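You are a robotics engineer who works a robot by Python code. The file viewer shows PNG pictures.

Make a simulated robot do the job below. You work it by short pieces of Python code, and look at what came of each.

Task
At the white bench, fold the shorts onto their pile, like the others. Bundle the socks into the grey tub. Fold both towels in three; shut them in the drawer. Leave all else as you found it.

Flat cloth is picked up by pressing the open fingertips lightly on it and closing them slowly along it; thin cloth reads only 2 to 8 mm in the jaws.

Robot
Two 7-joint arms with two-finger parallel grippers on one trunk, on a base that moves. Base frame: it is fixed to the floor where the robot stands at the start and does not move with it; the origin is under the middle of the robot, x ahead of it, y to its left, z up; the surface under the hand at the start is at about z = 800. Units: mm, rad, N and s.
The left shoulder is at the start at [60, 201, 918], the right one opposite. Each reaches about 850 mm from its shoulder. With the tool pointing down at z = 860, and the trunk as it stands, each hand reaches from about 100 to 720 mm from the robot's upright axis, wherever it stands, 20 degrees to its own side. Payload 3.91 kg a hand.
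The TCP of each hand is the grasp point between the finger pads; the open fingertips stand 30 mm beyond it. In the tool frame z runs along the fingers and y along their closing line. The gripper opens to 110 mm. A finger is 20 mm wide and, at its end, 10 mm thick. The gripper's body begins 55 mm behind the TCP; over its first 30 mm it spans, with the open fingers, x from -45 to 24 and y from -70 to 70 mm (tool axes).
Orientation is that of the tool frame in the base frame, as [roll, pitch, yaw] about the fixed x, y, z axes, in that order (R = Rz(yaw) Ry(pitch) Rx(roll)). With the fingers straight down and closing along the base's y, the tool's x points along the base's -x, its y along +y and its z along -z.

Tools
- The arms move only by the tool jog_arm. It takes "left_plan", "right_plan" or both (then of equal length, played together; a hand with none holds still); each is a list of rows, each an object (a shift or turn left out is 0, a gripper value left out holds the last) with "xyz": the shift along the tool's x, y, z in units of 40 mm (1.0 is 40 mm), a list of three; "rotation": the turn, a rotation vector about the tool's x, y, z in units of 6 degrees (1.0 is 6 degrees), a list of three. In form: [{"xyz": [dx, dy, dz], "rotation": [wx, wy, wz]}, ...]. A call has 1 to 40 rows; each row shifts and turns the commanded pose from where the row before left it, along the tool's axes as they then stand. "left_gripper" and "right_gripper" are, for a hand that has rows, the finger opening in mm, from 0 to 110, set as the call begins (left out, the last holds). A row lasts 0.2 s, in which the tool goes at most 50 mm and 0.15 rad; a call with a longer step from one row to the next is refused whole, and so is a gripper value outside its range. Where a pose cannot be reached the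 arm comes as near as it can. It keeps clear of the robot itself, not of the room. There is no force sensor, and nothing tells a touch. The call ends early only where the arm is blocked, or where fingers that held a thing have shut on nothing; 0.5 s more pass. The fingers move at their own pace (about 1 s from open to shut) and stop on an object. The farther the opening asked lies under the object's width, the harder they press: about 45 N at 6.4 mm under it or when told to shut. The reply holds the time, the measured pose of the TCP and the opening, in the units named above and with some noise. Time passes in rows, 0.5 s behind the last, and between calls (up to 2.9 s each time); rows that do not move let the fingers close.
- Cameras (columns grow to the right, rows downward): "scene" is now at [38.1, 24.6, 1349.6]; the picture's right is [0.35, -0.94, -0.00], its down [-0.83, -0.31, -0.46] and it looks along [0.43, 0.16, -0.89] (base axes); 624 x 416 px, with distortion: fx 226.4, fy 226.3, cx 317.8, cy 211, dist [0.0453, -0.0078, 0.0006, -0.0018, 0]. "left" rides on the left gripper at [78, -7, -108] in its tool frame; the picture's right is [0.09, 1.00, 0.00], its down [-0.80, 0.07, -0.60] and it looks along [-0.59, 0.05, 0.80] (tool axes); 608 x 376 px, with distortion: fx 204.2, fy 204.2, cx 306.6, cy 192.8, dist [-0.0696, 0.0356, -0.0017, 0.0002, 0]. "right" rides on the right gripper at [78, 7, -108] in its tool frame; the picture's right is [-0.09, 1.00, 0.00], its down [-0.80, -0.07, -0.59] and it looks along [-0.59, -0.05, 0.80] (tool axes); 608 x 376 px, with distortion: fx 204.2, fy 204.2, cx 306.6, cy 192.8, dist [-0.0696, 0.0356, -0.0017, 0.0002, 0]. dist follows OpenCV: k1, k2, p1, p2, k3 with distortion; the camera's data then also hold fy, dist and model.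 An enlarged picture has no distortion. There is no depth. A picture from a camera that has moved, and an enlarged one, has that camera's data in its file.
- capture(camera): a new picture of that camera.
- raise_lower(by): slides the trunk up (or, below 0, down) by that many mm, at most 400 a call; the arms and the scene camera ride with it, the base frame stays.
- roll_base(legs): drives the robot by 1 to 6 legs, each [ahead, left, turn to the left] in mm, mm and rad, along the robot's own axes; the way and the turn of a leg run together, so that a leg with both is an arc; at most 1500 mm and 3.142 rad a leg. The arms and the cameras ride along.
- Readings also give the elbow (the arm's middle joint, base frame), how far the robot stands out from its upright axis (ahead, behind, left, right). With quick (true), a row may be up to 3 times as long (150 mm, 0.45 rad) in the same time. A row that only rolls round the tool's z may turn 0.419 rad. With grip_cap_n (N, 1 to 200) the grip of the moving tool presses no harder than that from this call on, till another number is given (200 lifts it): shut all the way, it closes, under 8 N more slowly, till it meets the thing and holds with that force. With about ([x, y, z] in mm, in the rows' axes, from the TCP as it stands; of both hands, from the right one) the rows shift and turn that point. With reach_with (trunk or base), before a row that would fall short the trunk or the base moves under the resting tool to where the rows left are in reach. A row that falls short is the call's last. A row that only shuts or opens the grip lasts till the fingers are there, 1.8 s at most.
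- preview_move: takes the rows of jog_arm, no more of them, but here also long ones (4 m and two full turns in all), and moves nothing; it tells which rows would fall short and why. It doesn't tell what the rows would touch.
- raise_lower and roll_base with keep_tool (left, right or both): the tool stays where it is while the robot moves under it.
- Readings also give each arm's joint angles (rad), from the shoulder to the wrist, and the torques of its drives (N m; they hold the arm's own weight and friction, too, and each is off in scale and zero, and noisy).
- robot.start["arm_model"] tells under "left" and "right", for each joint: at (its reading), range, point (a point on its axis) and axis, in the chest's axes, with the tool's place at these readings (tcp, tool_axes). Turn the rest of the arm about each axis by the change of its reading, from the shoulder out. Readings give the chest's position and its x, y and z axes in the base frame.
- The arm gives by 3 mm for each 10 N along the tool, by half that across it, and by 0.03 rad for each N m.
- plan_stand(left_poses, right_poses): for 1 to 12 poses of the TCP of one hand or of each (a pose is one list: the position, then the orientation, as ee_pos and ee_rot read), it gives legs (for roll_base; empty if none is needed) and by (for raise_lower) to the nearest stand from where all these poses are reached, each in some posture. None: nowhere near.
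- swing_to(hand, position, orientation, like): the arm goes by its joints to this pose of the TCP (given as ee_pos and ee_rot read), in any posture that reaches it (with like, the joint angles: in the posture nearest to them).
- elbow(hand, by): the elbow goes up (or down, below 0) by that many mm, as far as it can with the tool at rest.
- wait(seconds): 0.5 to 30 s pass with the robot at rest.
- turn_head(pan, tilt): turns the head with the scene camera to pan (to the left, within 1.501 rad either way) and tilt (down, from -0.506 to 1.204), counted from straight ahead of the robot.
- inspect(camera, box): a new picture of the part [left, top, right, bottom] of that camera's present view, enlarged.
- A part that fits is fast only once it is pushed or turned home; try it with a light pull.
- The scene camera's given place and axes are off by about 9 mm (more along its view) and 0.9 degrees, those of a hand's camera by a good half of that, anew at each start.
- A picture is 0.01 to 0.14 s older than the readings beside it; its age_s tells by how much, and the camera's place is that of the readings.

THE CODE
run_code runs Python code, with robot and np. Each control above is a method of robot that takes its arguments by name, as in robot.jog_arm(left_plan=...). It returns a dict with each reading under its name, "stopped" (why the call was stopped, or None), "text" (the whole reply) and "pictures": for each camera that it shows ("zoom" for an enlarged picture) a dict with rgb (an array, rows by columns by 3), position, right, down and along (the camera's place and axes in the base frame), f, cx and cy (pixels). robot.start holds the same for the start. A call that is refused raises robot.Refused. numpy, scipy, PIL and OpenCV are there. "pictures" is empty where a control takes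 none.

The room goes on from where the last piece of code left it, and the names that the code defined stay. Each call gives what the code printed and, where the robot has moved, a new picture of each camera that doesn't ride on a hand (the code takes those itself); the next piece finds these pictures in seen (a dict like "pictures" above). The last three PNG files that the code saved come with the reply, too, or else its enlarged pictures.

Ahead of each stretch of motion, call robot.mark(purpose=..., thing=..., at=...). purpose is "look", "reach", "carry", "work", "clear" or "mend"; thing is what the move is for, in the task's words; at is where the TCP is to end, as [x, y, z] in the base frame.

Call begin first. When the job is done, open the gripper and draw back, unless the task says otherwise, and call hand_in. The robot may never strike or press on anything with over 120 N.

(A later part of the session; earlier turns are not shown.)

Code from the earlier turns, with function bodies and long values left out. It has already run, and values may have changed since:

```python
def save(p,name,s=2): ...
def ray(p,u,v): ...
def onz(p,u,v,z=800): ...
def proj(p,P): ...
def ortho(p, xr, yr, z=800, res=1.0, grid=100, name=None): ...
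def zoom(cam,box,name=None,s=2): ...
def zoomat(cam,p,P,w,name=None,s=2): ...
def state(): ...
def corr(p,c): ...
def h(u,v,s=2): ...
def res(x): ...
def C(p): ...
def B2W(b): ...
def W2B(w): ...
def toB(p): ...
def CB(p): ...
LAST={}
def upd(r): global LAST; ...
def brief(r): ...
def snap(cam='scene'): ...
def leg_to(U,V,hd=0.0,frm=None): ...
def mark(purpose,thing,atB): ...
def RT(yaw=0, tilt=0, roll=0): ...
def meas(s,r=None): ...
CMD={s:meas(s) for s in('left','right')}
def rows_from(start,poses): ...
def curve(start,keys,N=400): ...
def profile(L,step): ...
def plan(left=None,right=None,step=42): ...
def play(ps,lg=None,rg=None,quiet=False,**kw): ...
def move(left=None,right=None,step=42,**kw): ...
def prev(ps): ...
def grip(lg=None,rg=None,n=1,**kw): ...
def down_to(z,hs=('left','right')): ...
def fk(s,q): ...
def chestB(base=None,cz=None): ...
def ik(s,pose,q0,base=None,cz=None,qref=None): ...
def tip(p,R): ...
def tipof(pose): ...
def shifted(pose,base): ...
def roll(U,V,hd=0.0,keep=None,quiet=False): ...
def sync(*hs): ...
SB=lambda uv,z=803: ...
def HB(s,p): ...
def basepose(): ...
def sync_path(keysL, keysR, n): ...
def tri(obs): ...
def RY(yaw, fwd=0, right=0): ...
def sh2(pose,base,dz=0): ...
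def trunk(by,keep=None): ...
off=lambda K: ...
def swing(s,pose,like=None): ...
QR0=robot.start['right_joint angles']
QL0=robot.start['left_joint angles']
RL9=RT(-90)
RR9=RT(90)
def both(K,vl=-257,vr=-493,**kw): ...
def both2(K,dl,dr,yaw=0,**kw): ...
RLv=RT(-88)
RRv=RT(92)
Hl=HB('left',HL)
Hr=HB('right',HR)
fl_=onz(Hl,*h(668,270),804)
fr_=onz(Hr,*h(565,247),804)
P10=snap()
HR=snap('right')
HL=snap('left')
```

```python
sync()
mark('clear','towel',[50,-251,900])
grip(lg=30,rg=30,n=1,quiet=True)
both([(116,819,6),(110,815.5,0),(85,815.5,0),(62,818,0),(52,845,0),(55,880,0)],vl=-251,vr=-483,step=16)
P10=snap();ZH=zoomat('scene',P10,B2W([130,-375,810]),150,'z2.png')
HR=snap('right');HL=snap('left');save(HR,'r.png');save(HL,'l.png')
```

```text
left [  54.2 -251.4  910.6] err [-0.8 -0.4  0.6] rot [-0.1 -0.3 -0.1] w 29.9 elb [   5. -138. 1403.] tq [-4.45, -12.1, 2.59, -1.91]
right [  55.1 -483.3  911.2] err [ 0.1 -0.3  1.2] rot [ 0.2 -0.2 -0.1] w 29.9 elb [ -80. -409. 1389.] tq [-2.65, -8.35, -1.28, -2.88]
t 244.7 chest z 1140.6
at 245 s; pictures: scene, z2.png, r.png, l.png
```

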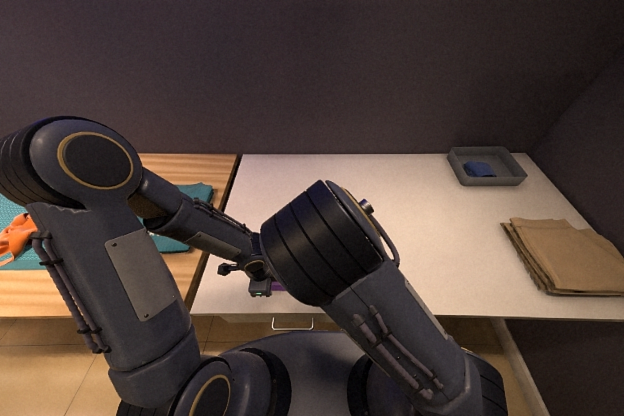

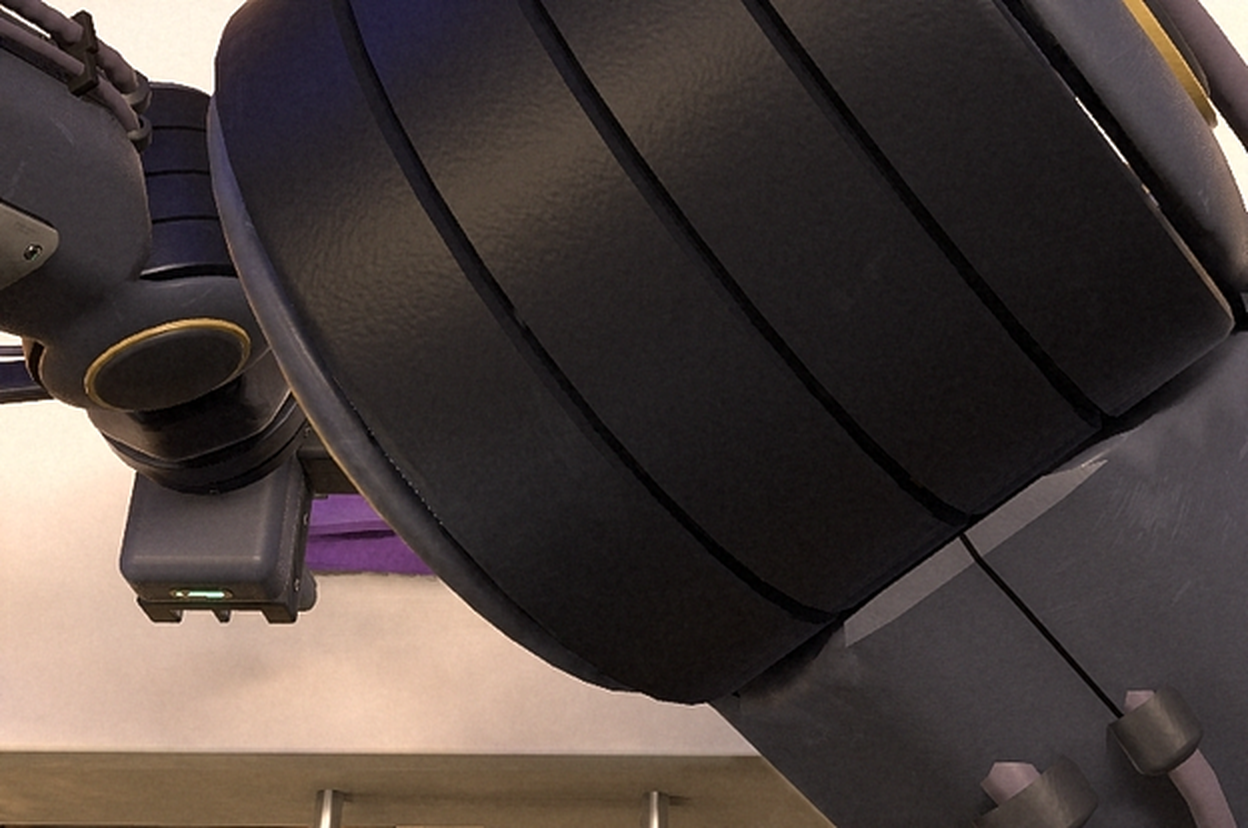

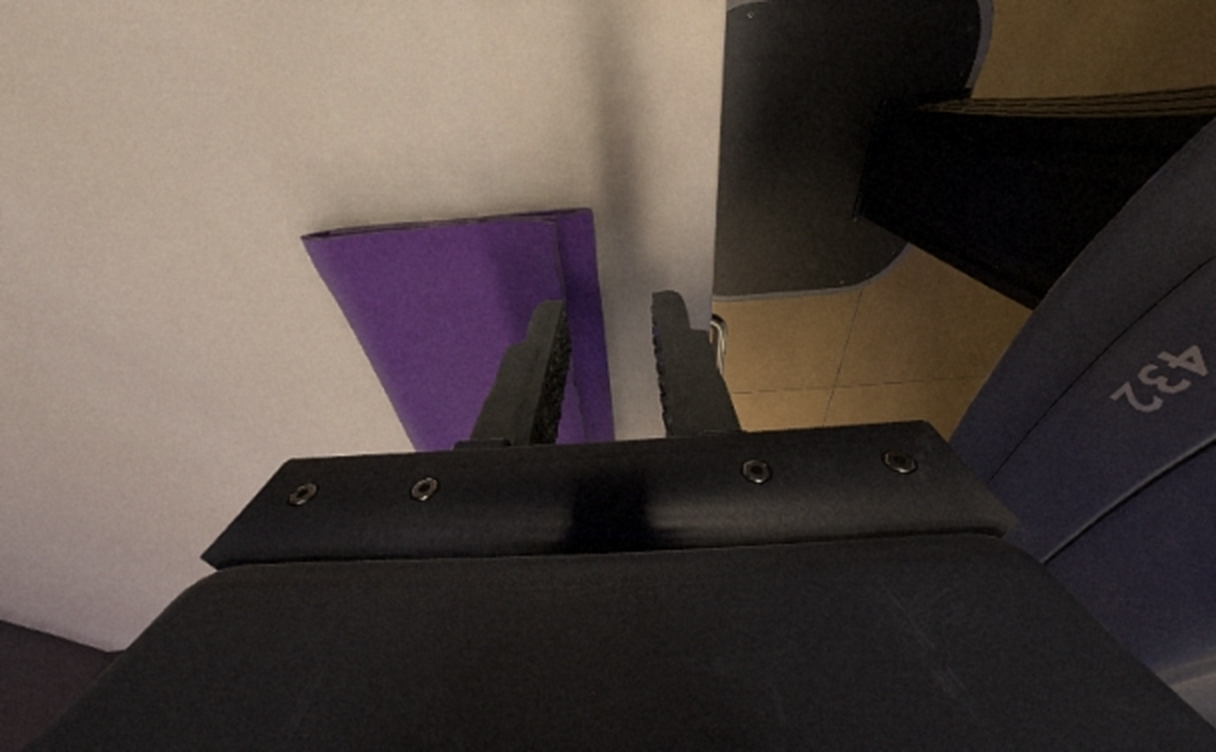

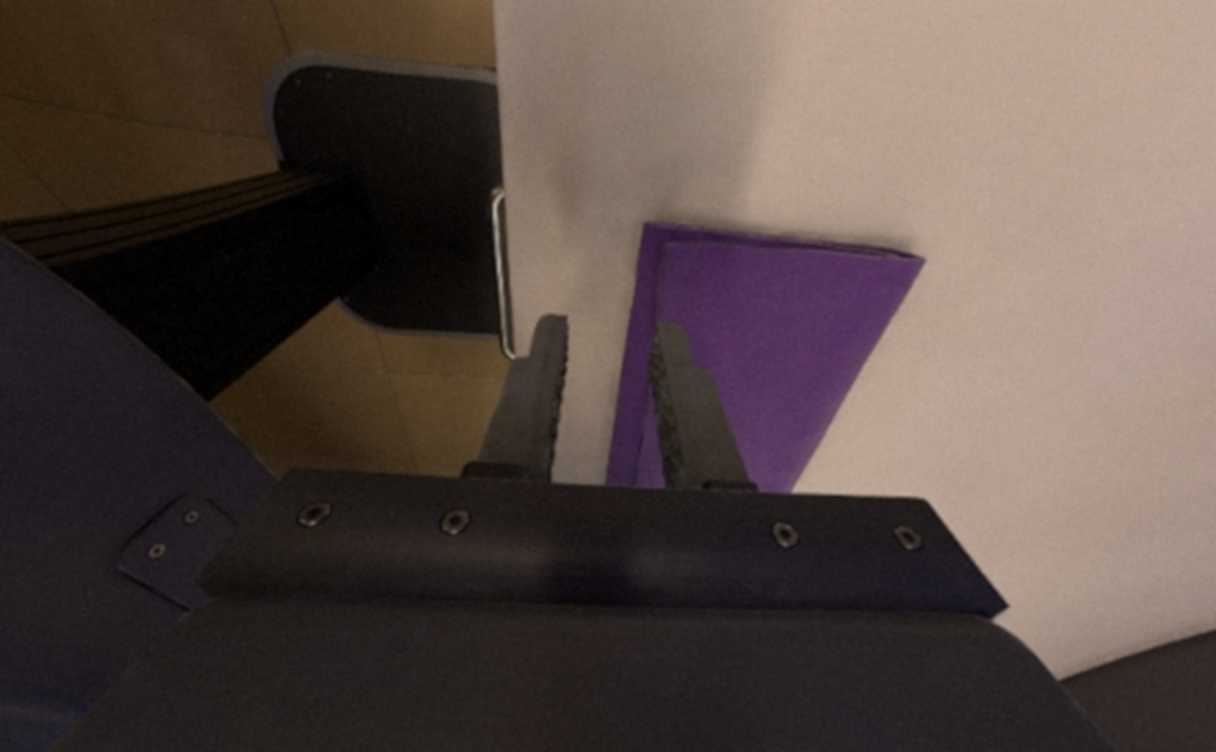

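```python
mark('reach','drawer',[-110,-312,720])
roll(-770,-400,0); sync()
trunk(-150)
Rh75=RY(-90,75)
ps=plan(left=[tip((-330,-270,790),RY(-90,35)),tip((-90,-312,720),Rh75)],right=[tip((-400,-600,800),RT(70)),tip((-330,-680,870),RT(45))],step=46)
r=prev(ps)
if 'every row' in r['text']: play(ps,lg=38,rg=46,grip_cap_n=45)
P11=snap();ZH=zoomat('scene',P11,B2W([0,-330,740]),170,'z2.png')
HL=snap('left');save(HL,'l.png')
```

```text
base [-7.66311e+02 -4.04423e+02  1.20000e-02] stopped None t 247.8 [370.0, 290.0, 340.0, 300.0]
left [-455.  -248.   910.5] err [ 1.  -2.2  0.5]
right [-452.2 -480.2  910.6] err [ 0.2 -2.4  0.6]
chest z 990.8 None
every row is in reach
left [-117.7 -313.1  728.4] err [ 1.3 -1.1  0.6] rot [-0.1  0.3 -0.1] w 37.7 elb [-392. -272. 1084.] tq [-6.35, -20.98, 0.75, -3.88]
right [-329.8 -680.6  900.5] err [ 0.2 -0.6  0.5] rot [-0.  -0.   0.2] w 45.9 elb [-521. -472. 1241.] tq [-4.11, -7.85, -3.15, -5.13]
t 253.8 chest z 990.8
at 254 s; pictures: scene, z2.png, l.png
```

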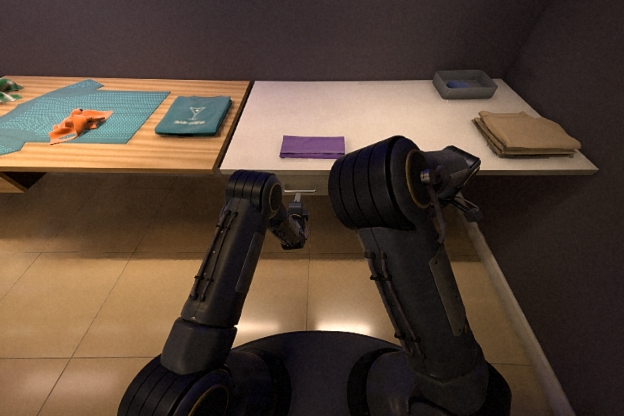

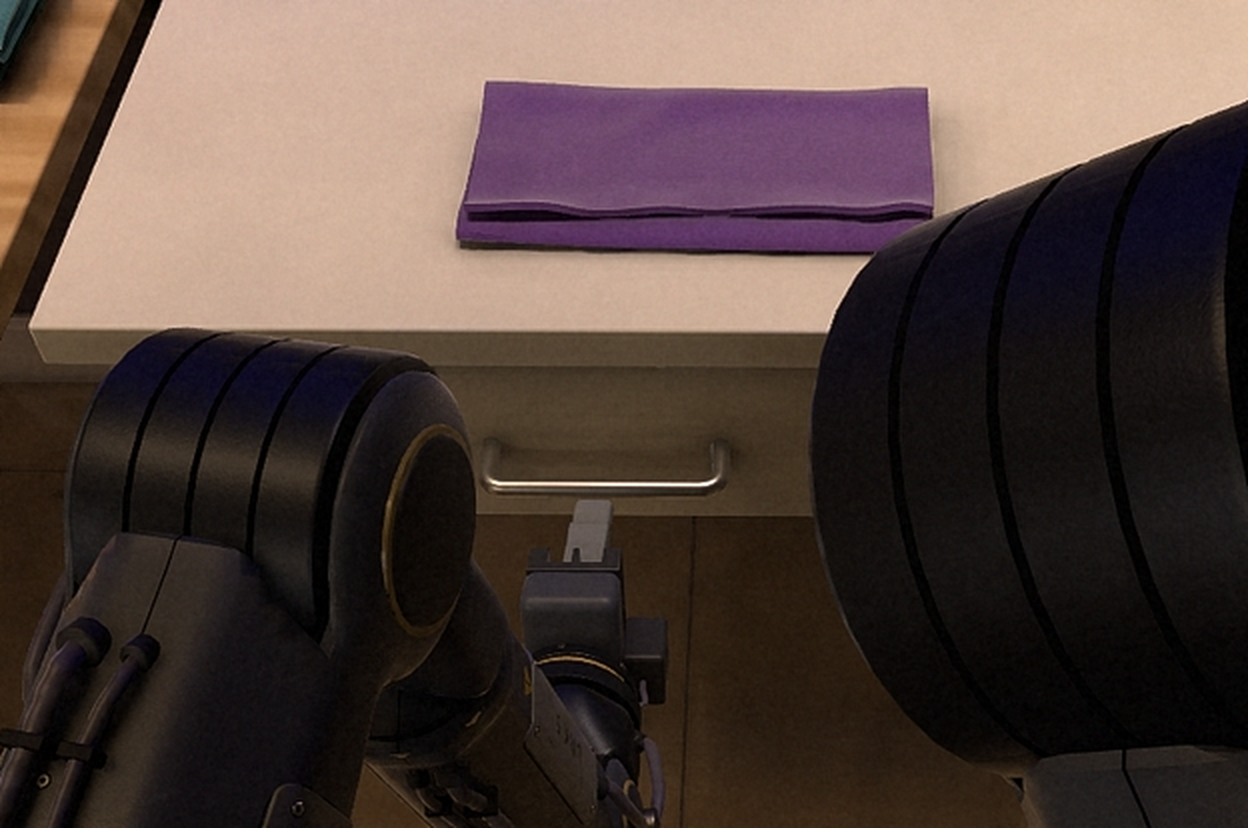

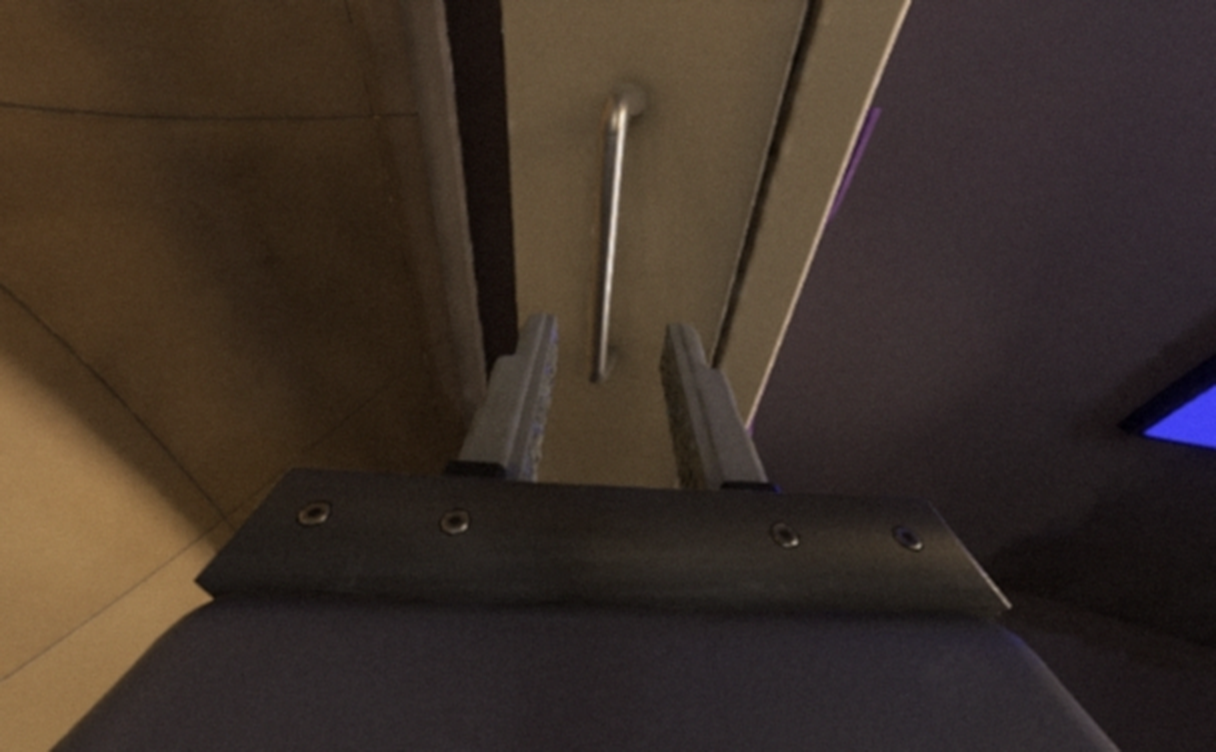

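```python
Hl=HB('left',HL)
print(tri([(CB(ZH),h(492,486)),(Hl,h(616,118))]),tri([(CB(ZH),h(718,487)),(Hl,h(598,376))]),tri([(CB(ZH),h(492,446)),(Hl,h(634,100))]),tri([(CB(ZH),h(721,447)),(Hl,h(607,355))]))
print(LAST['left_joint angles'],LAST['right_joint angles'])
```

```text
(array([ -26.1, -245.9,  699.8]), [1.6, 1.6]) (array([ -23., -379.,  698.]), [0.8, 0.8]) (array([   9.6, -240.8,  697.7]), [0.5, 0.5]) (array([   9.2, -381.7,  696.3]), [1.7, 1.7])
[-0.305, 1.384, -0.272, 1.587, -2.862, 1.07, 1.424] [-0.85, 0.976, -1.534, 1.831, -2.375, -1.124, 1.517]
at 254 s; pictures: none, as the robot has not moved
```

```python
Gh=np.array([-25,-312,699.])
def hp(du,R=Rh75,back=10): return (Gh+[du,0,0]-back*R[:,2],R)
ps=plan(left=[hp(0)],step=20); n1=len(ps['left'])
ps['left']+= [hp(-d) for d in range(25,325,25)]
prev(ps)
q=LAST['left_joint angles']
for k in ps['left'][::3]:
    q,e,pts=ik('left',k,q); print(q.round(2),round(e),pts[3].round())
```

```text
every row is in reach
[-0.34  1.42 -0.33  1.55 -2.84  1.04  1.48] 1 [-391. -288. 1078.]
[-0.3   1.5  -0.35  1.33 -2.84  0.91  1.46] 0 [-384. -285. 1050.]
[-0.27  1.55 -0.36  1.18 -2.84  0.82  1.44] 0 [-380. -282. 1028.]
[-0.33  1.49 -0.34  1.5  -2.84  1.05  1.5 ] 0 [-387. -292. 1056.]
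[-0.38  1.47 -0.32  1.76 -2.82  1.28  1.54] 0 [-393. -304. 1067.]
[-0.41  1.5  -0.27  1.97 -2.77  1.51  1.59] 0 [-397. -318. 1061.]
[-0.44  1.59 -0.2   2.14 -2.7   1.75  1.65] 0 [-399. -336. 1036.]
at 254 s; pictures: scene
```

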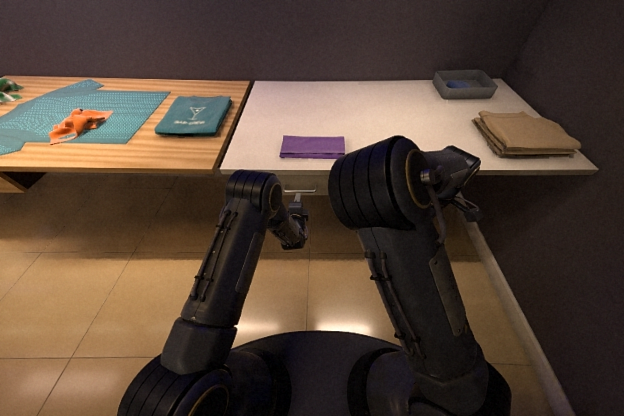

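```python
sync('left')
mark('reach','drawer',hp(0)[0])
move(left=[hp(0,back=12)],step=24)
grip(lg=0,n=1,grip_cap_n=35)
save(snap('left'),'l0.png')
mark('work','drawer',hp(-200)[0])
move(left=[hp(-40,back=12)],step=12)
if LAST['left_width']>5 and abs(meas('left')[0][0]-CMD['left'][0][0])<6: move(left=[hp(-200,back=12)],step=26)
P11=snap();ZH=zoomat('scene',P11,B2W([-60,-330,720]),190,'z2.png')
HL=snap('left');save(HL,'l.png')
```

```text
left [ -36.1 -310.9  703. ] err [0.5 1.1 0.9] rot [-0.  -0.2 -0.1] w 37.7 elb [-380. -269. 1031.] tq [-7.01, -23.53, 0.52, -5.85]
t 255.5 chest z 990.5
left [ -36.1 -311.6  702.1] err [ 0.5  0.4 -0. ] rot [-0.  -0.1 -0.1] w 11.9 elb [-380. -270. 1031.] tq [-7.9, -28.15, 0.19, -6.59]
t 258.3 chest z 990.4
left [ -73.9 -311.3  702.1] err [ 2.7  0.7 -0. ] rot [-0.  -0.1 -0.2] w 11.9 elb [-383. -271. 1047.] tq [-8.04, -24.92, 1.09, -3.62]
t 259.9 chest z 990.5
left [-233.4 -310.4  702.4] err [3.2 1.6 0.3] rot [-0.1 -0.4 -0.2] w 11.9 elb [-399. -317. 1065.] tq [-7.62, -19.0, 2.37, 1.22]
t 262.1 chest z 991.2
at 262 s; pictures: scene, l0.png, z2.png, l.png
```

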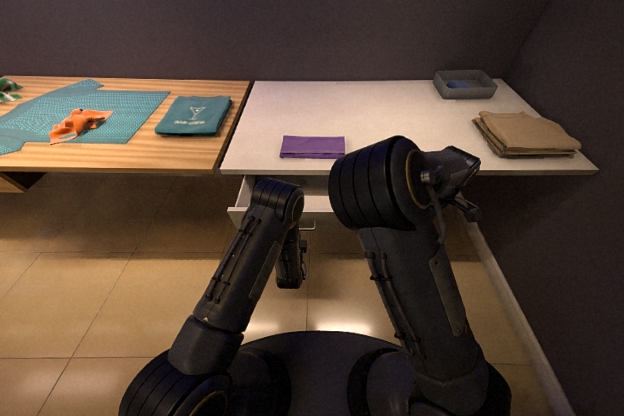

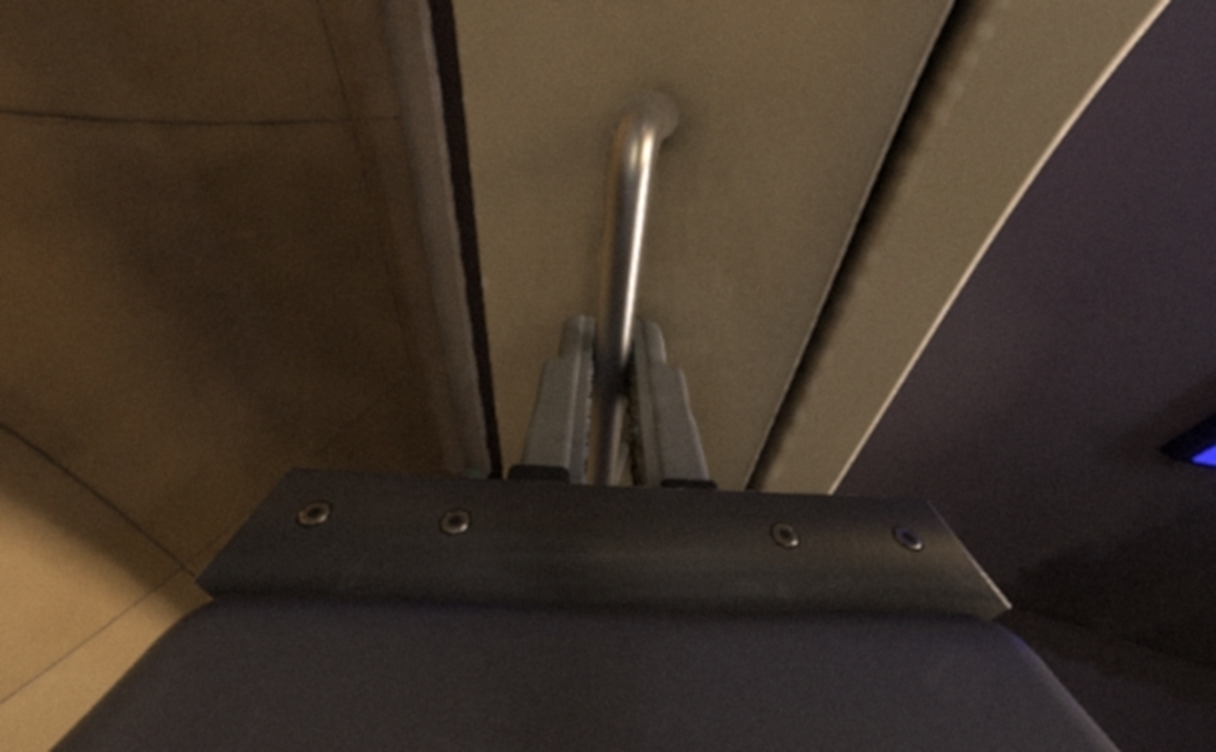

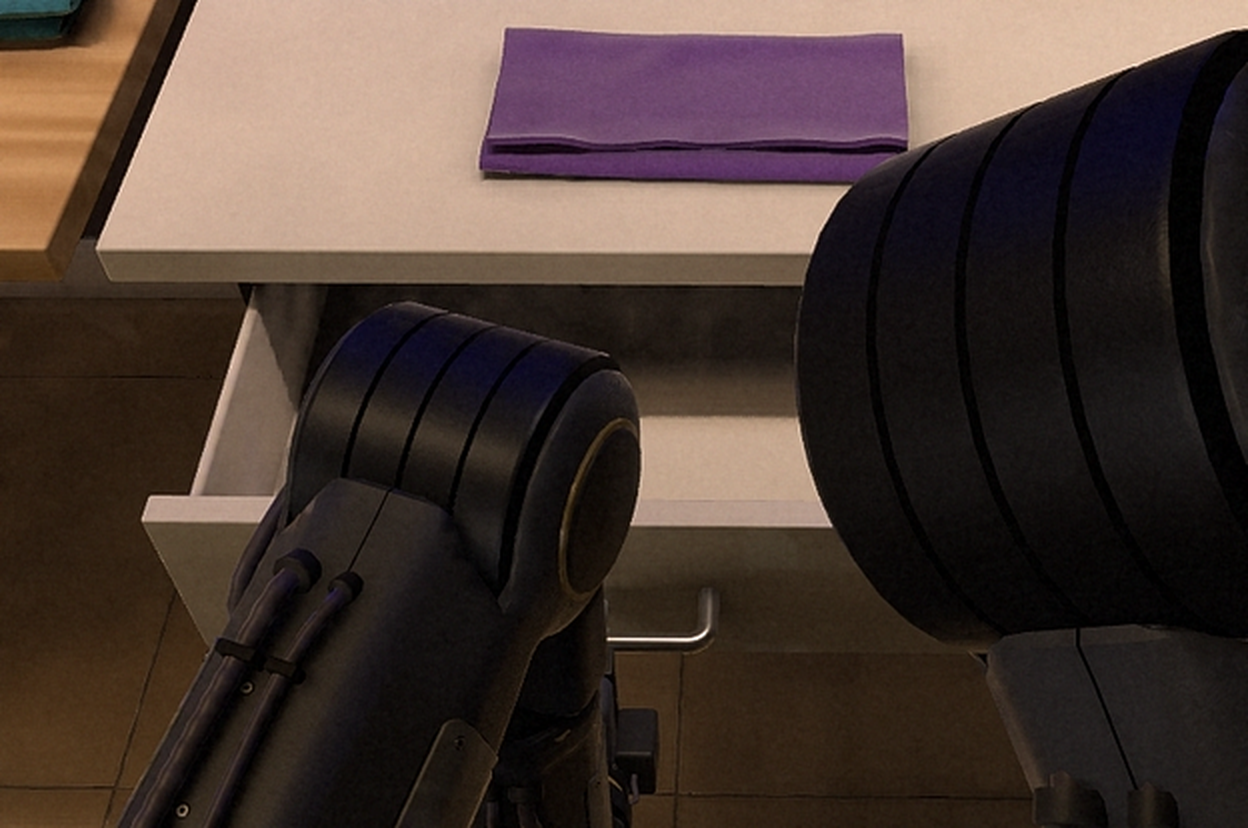

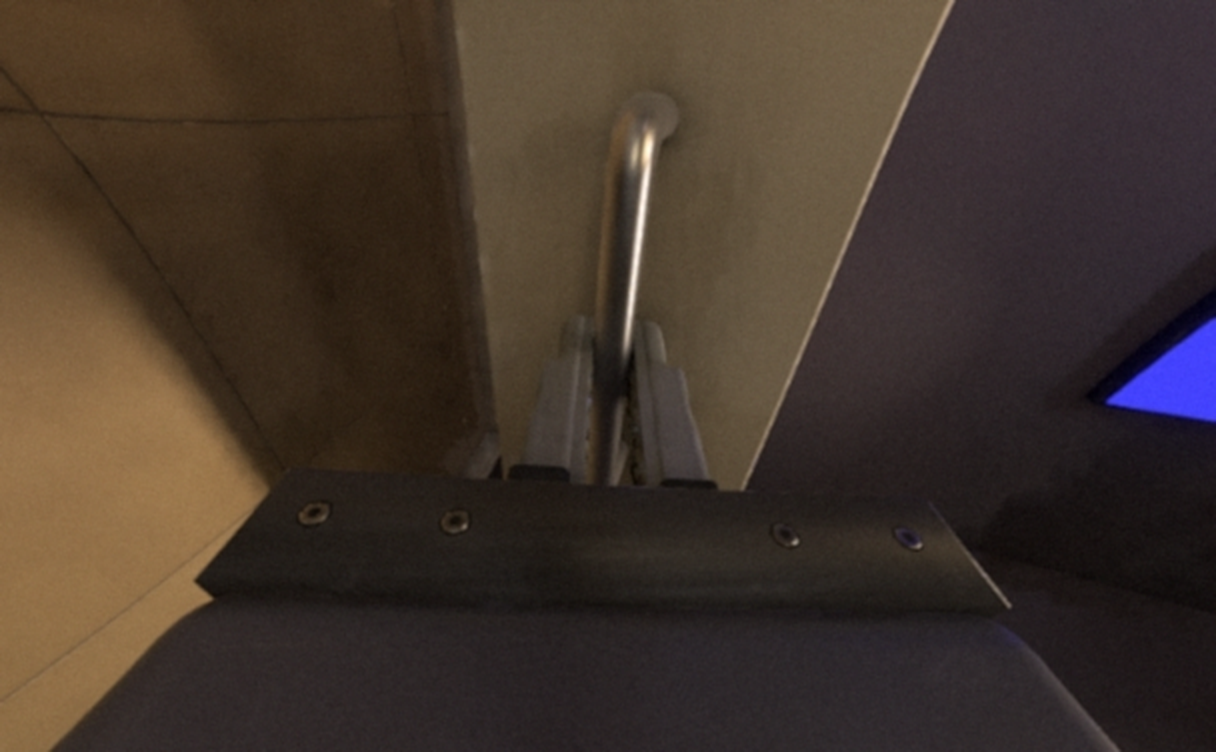

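```python
mark('work','drawer',hp(-290)[0])
for d in (235,265,290):
    r=move(left=[hp(-d,back=12)],step=16)
    if r['stopped'] or meas('left')[0][0]-CMD['left'][0][0]>6: break
P11=snap();ZH=zoomat('scene',P11,B2W([-100,-330,720]),200,'z2.png')
HR=snap('right');save(HR,'r.png')
```

```text
left [-268.2 -310.3  702.5] err [3.4 1.7 0.4] rot [-0.  -0.4 -0.2] w 11.9 elb [-401. -324. 1059.] tq [-7.33, -17.37, 2.77, 2.87]
t 263.3 chest z 991.1
left [-298.6 -310.2  702.6] err [3.  1.8 0.5] rot [-0.1 -0.5 -0.1] w 11.9 elb [-414. -357. 1051.] tq [-6.75, -15.71, 2.18, 2.85]
t 264.3 chest z 990.6
left [-323.2 -310.   702.6] err [3.4 2.  0.5] rot [-0.1 -0.5 -0.1] w 11.9 elb [-426. -382. 1042.] tq [-6.39, -15.57, 2.53, 3.61]
t 265.3 chest z 990.9
at 265 s; pictures: scene, z2.png, r.png
```

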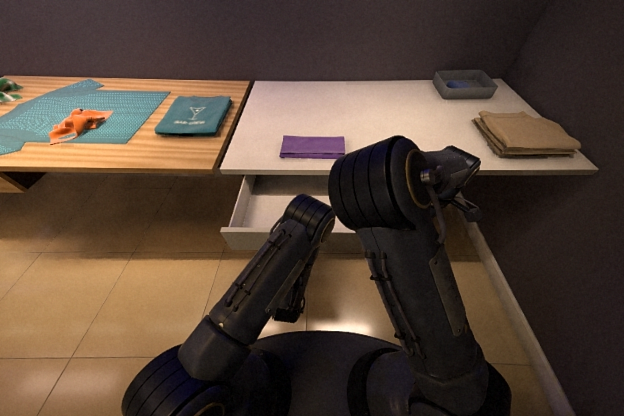

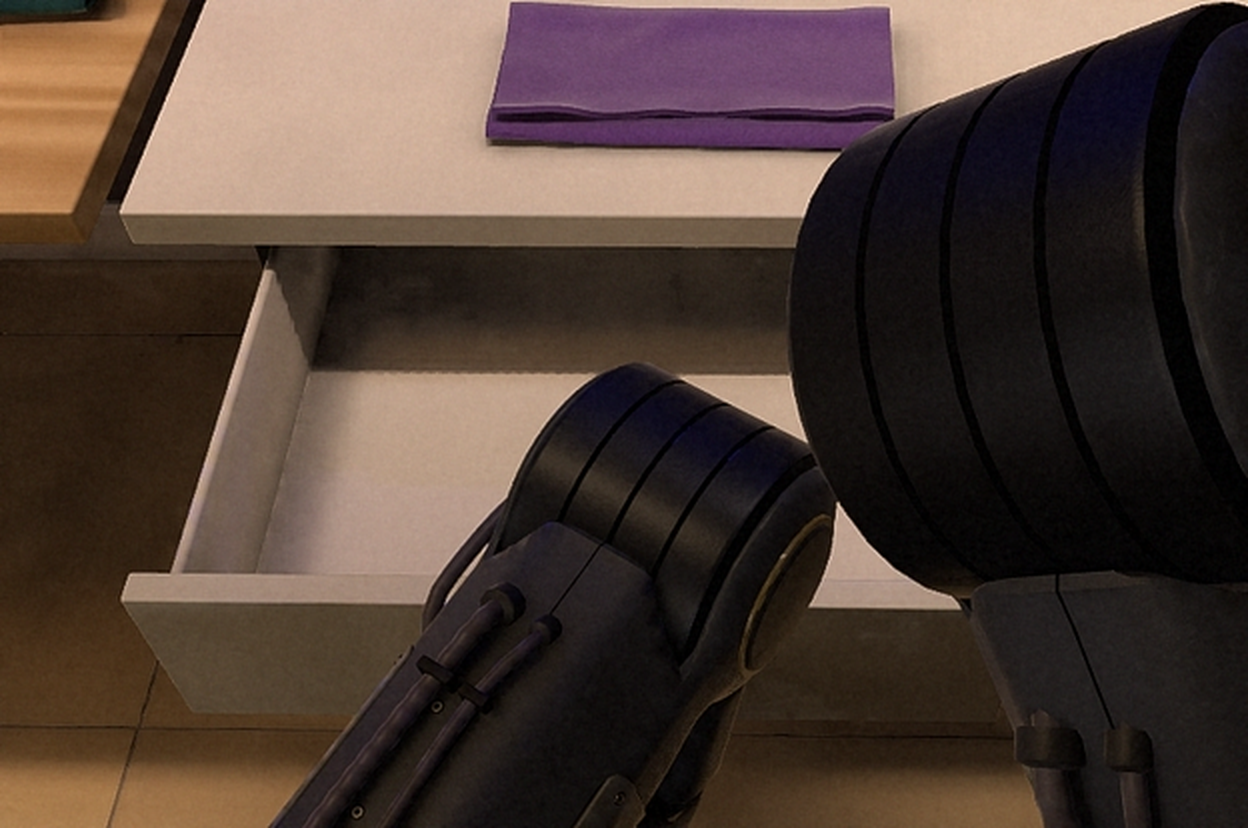

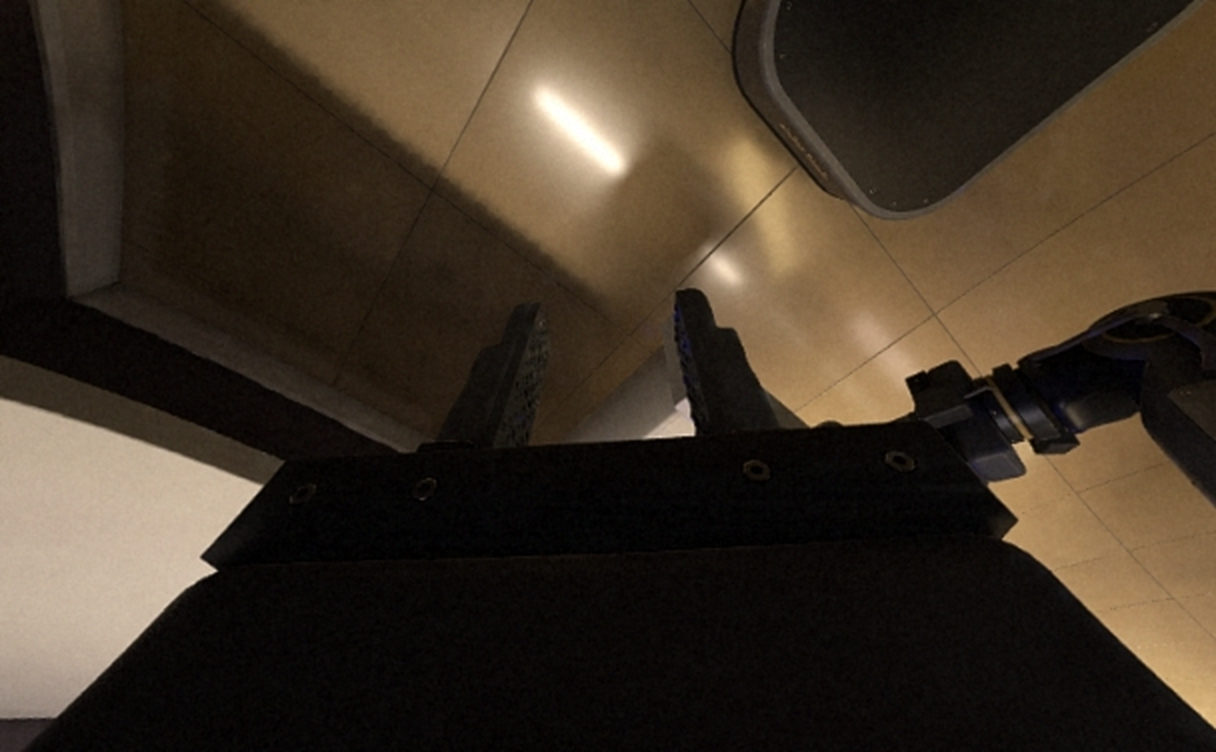

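```python
mark('clear','drawer',[-400,-312,703])
CMD['left']=(meas('left')[0]-[0,0,0.5],CMD['left'][1]) if False else CMD['left']
grip(lg=46,n=1,quiet=True)
b=basepose(); roll(b[0]-90,b[1]+40,0); sync()
b=basepose(); print(b)
poseR=tip((b[0]+470,b[1]-260,900),RT(70)); q,e,pts=ik('right',poseR,QR0); print(q.round(2),e)
poseL=tip((b[0]+470,b[1]+230,900),RT(-70)); ql,e,pts=ik('left',poseL,QL0); print(ql.round(2),e)
print(meas('left')[0],meas('right')[0],poseL[0],poseR[0])
```

```text
base [-855.267 -366.81     0.   ] stopped None t 268.2 [490.0, 290.0, 300.0, 360.0]
left [-413.7 -277.8  699.9] err [ 0.4  0.8 -2.2]
right [-420.6 -647.2  899.2] err [ 1.3 -0.7 -0.8]
[-8.55266668e+02 -3.66810230e+02  1.84839491e-04]
[ 0.24  0.43  0.31  1.67 -0.53  1.13 -0.94] 0.23375082311951703
[ 0.08  0.44  0.18  1.68 -0.48  1.11 -0.9 ] 0.014341117470051788
[-413.66183137 -277.78262953  699.9       ] [-420.57042097 -647.23892111  899.2       ] [-385.26666769 -136.81023017  930.        ] [-385.26666769 -626.81023017  930.        ]
at 268 s; pictures: scene
```

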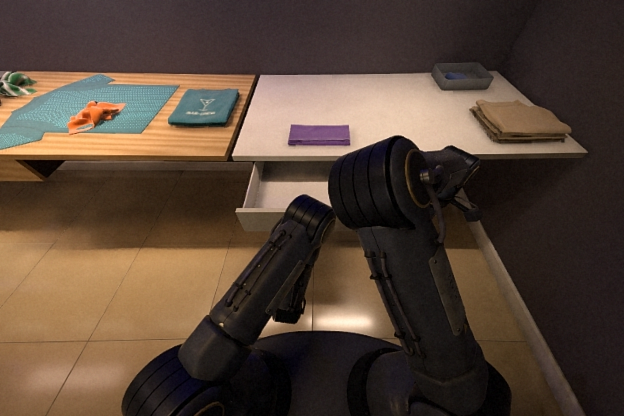

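```python
def jpath(s,q0,q1,n=9):
    c,Rc=chestB()
    for a in np.linspace(0,1,n):
        t,S,pts,_=fk(s,np.array(q0)*(1-a)+np.array(q1)*a); T=t@Rc.T+c
        print(round(a,2),'tip',(T+30*(Rc@S)[:,2]).round(),'wrist',(pts[5]@Rc.T+c).round(),'elb',(pts[3]@Rc.T+c).round())
print(LAST['left_joint angles'],LAST['right_joint angles'])
jpath('left',LAST['left_joint angles'],ql); jpath('right',LAST['right_joint angles'],q)
```

```text
[-0.592, 1.62, -0.319, 2.119, -2.608, 1.646, 1.801] [-0.845, 0.977, -1.531, 1.826, -2.374, -1.124, 1.517]
0.0 tip [-384. -278.  695.] wrist [-611. -275.  754.] elb [-513. -348. 1041.]
0.12 tip [-353. -214.  731.] wrist [-571. -291.  776.] elb [-500. -308. 1079.]
0.25 tip [-350. -151.  758.] wrist [-527. -297.  807.] elb [-495. -264. 1115.]
0.38 tip [-366. -101.  776.] wrist [-484. -292.  846.] elb [-499. -219. 1149.]
0.5 tip [-391.  -74.  786.] wrist [-445. -275.  893.] elb [-513. -175. 1180.]
0.62 tip [-411.  -70.  795.] wrist [-412. -249.  947.] elb [-536. -134. 1209.]
0.75 tip [-419.  -85.  813.] wrist [-390. -215. 1006.] elb [-568.  -98. 1234.]
0.88 tip [-409. -111.  846.] wrist [-381. -177. 1069.] elb [-606.  -70. 1256.]
1.0 tip [-385. -137.  900.] wrist [-385. -137. 1135.] elb [-650.  -50. 1275.]
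0.0 tip [-420. -647.  872.] wrist [-421. -647. 1107.] elb [-608. -436. 1241.]
0.12 tip [-345. -635.  841.] wrist [-407. -653. 1067.] elb [-591. -477. 1246.]
0.25 tip [-284. -634.  833.] wrist [-397. -652. 1038.] elb [-582. -518. 1250.]
0.38 tip [-244. -650.  838.] wrist [-390. -647. 1023.] elb [-580. -558. 1253.]
0.5 tip [-232. -675.  845.] wrist [-383. -641. 1022.] elb [-585. -596. 1256.]
0.62 tip [-247. -695.  849.] wrist [-379. -635. 1034.] elb [-596. -631. 1258.]
0.75 tip [-282. -694.  853.] wrist [-376. -631. 1059.] elb [-612. -661. 1261.]
0.88 tip [-330. -670.  867.] wrist [-378. -628. 1093.] elb [-633. -687. 1264.]
1.0 tip [-385. -627.  900.] wrist [-386. -627. 1135.] elb [-656. -706. 1268.]
at 268 s; pictures: none, as the robot has not moved
```

```python
mark('clear','drawer',poseR[0])
swing('right',poseR,q)
mark('clear','drawer',poseL[0])
move(left=[tip((-385,-240,790),RY(-90,60))],step=46)
swing('left',poseL,ql)
P11=snap();ZH=zoomat('scene',P11,B2W([-100,-330,720]),200,'z2.png')
ZO=zoomat('scene',P11,B2W([260,680,820]),104,'z1.png')
```

```text
right [-385.6 -627.1  929.6] None [0.234, 0.431, 0.293, 1.665, -0.527, 1.131, -0.944] [-659. -704. 1269.] 272.8
left [-412.3 -239.6  806.1] err [-1.4  0.4  1.1] rot [ 0.3 -0.1  0.1] w 45.9 elb [-570. -267. 1219.] tq [-4.64, -14.74, -0.21, -0.09]
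t 274.2 chest z 990.2
left [-384.8 -136.5  929.8] None [0.087, 0.443, 0.192, 1.676, -0.487, 1.115, -0.897] [-651.  -48. 1274.] 277.6
at 278 s; pictures: scene, z2.png, z1.png
```

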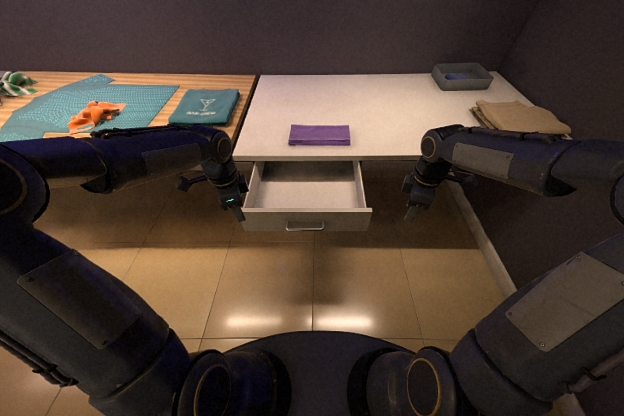

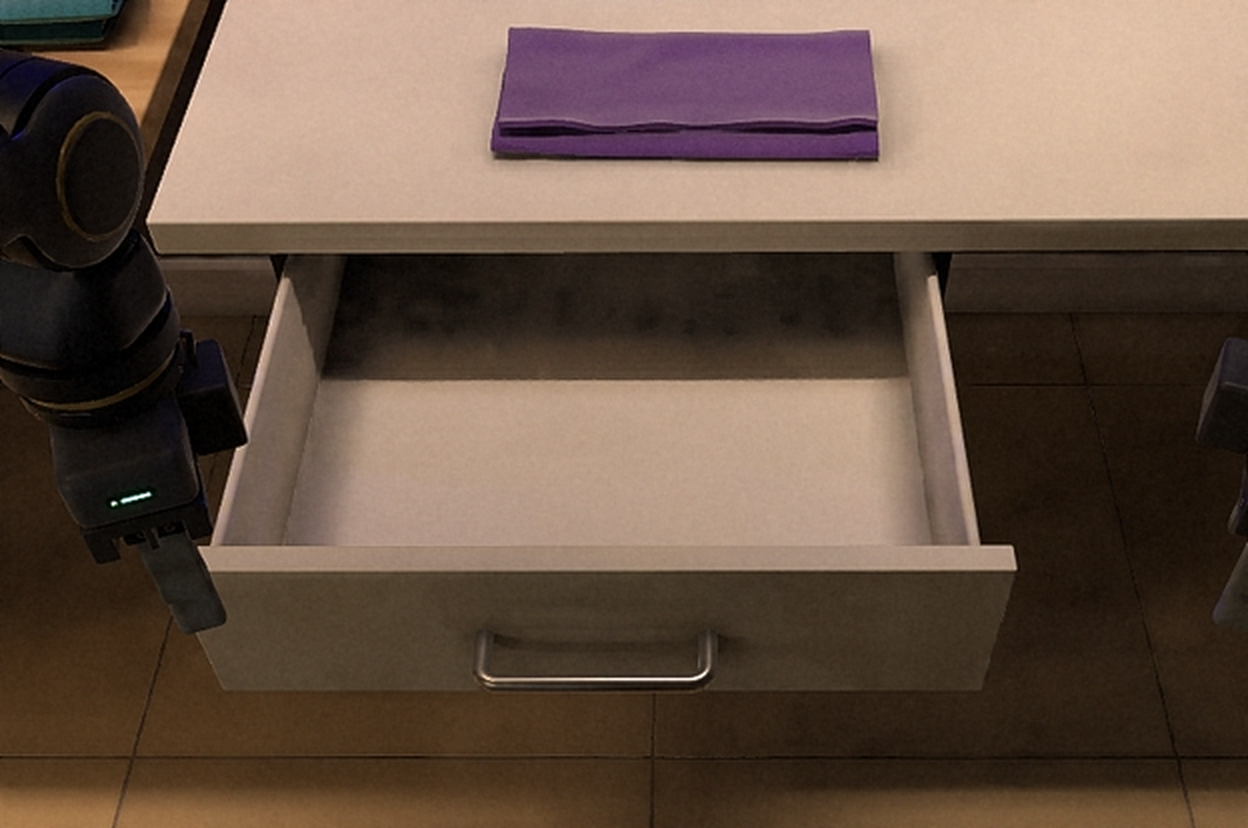

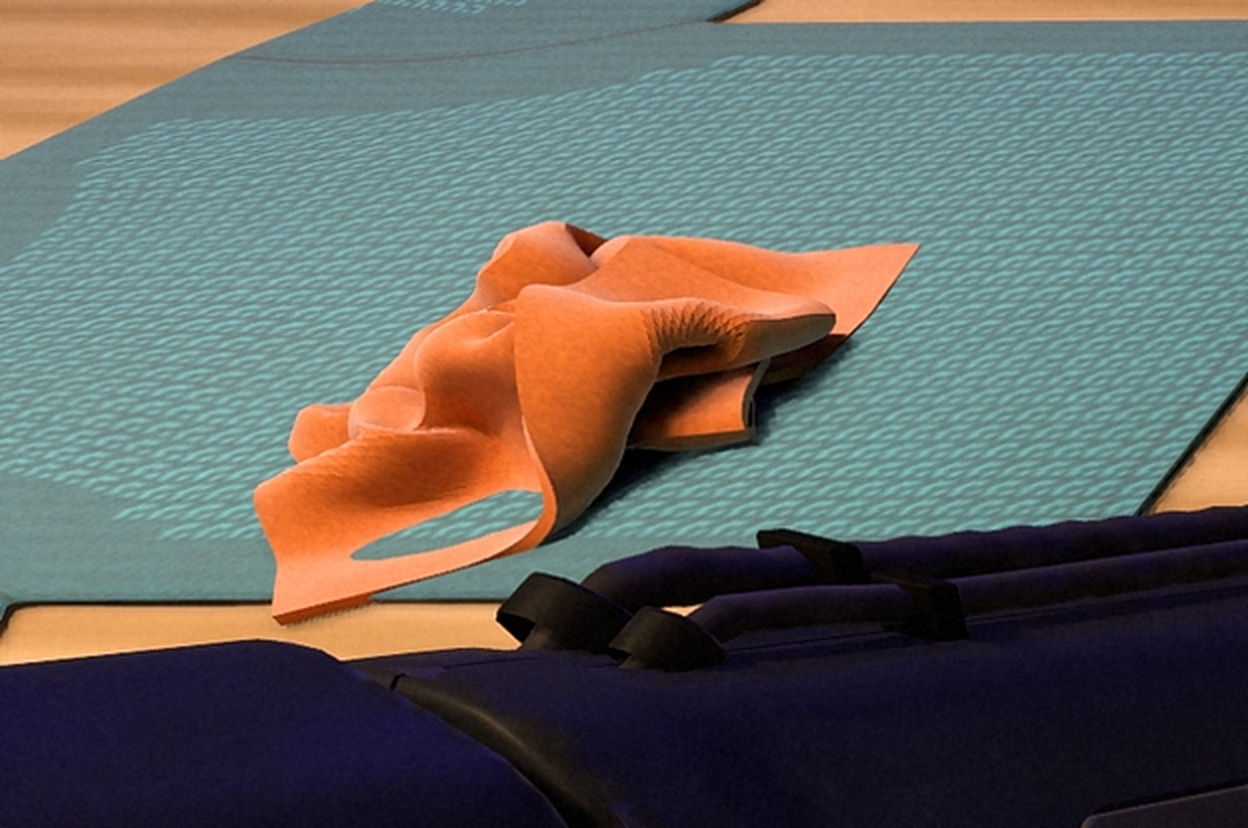

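```python
mark('look','second towel',meas('left')[0])
upd(robot.turn_head(pan=1.45,tilt=0.35))
PA=snap(); save(PA,'a.png')
```

```text
at 280 s; pictures: scene, a.png
```

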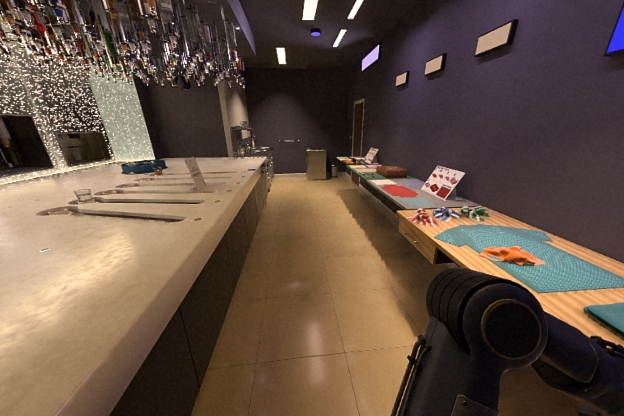

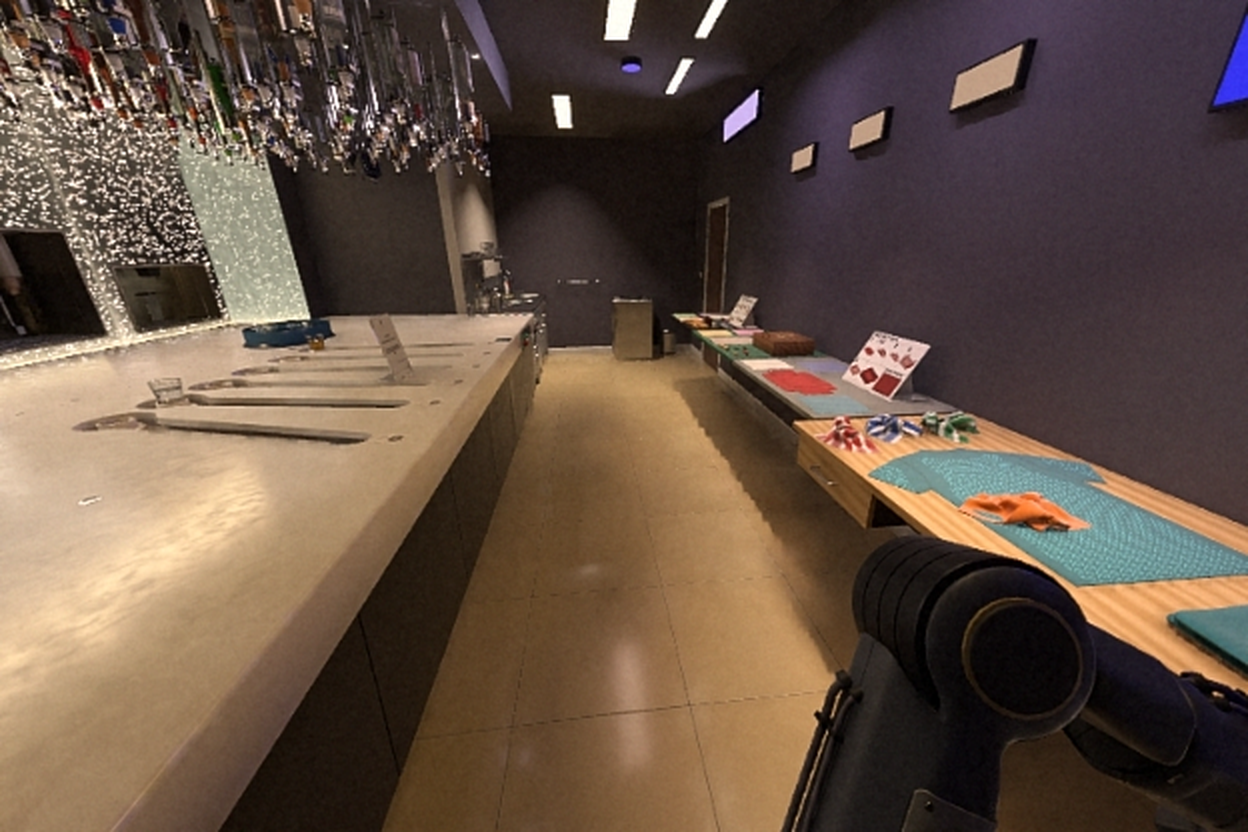

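```python
A=CB(PA)
for uv in[(385,825),(470,560),(530,415)]: print('floor',onz(A,*h(*uv),0).round())
for z in(900,1000,1050): print(z,[onz(A,*h(*uv),z).round()[:2] for uv in[(215,828),(400,540),(530,320)]])
Z1=zoom('scene',[380,150,560,270],'z1.png')
Z2_=zoom('scene',[320,130,424,200],'z2.png')
Z3=zoom('scene',[60,130,280,250],'z3.png')
```

```text
floor [-1469.   659.     0.]
floor [-1511.  1813.     0.]
floor [-1448.  4083.    -0.]
900 [array([-1283.,   134.]), array([-1286.,   659.]), array([-1384.,  4245.])]
1000 [array([-1212.,    69.]), array([-1214.,   504.]), array([-1295.,  3478.])]
1050 [array([-1176.,    37.]), array([-1178.,   427.]), array([-1251.,  3095.])]
at 280 s; pictures: z1.png, z2.png, z3.png
```

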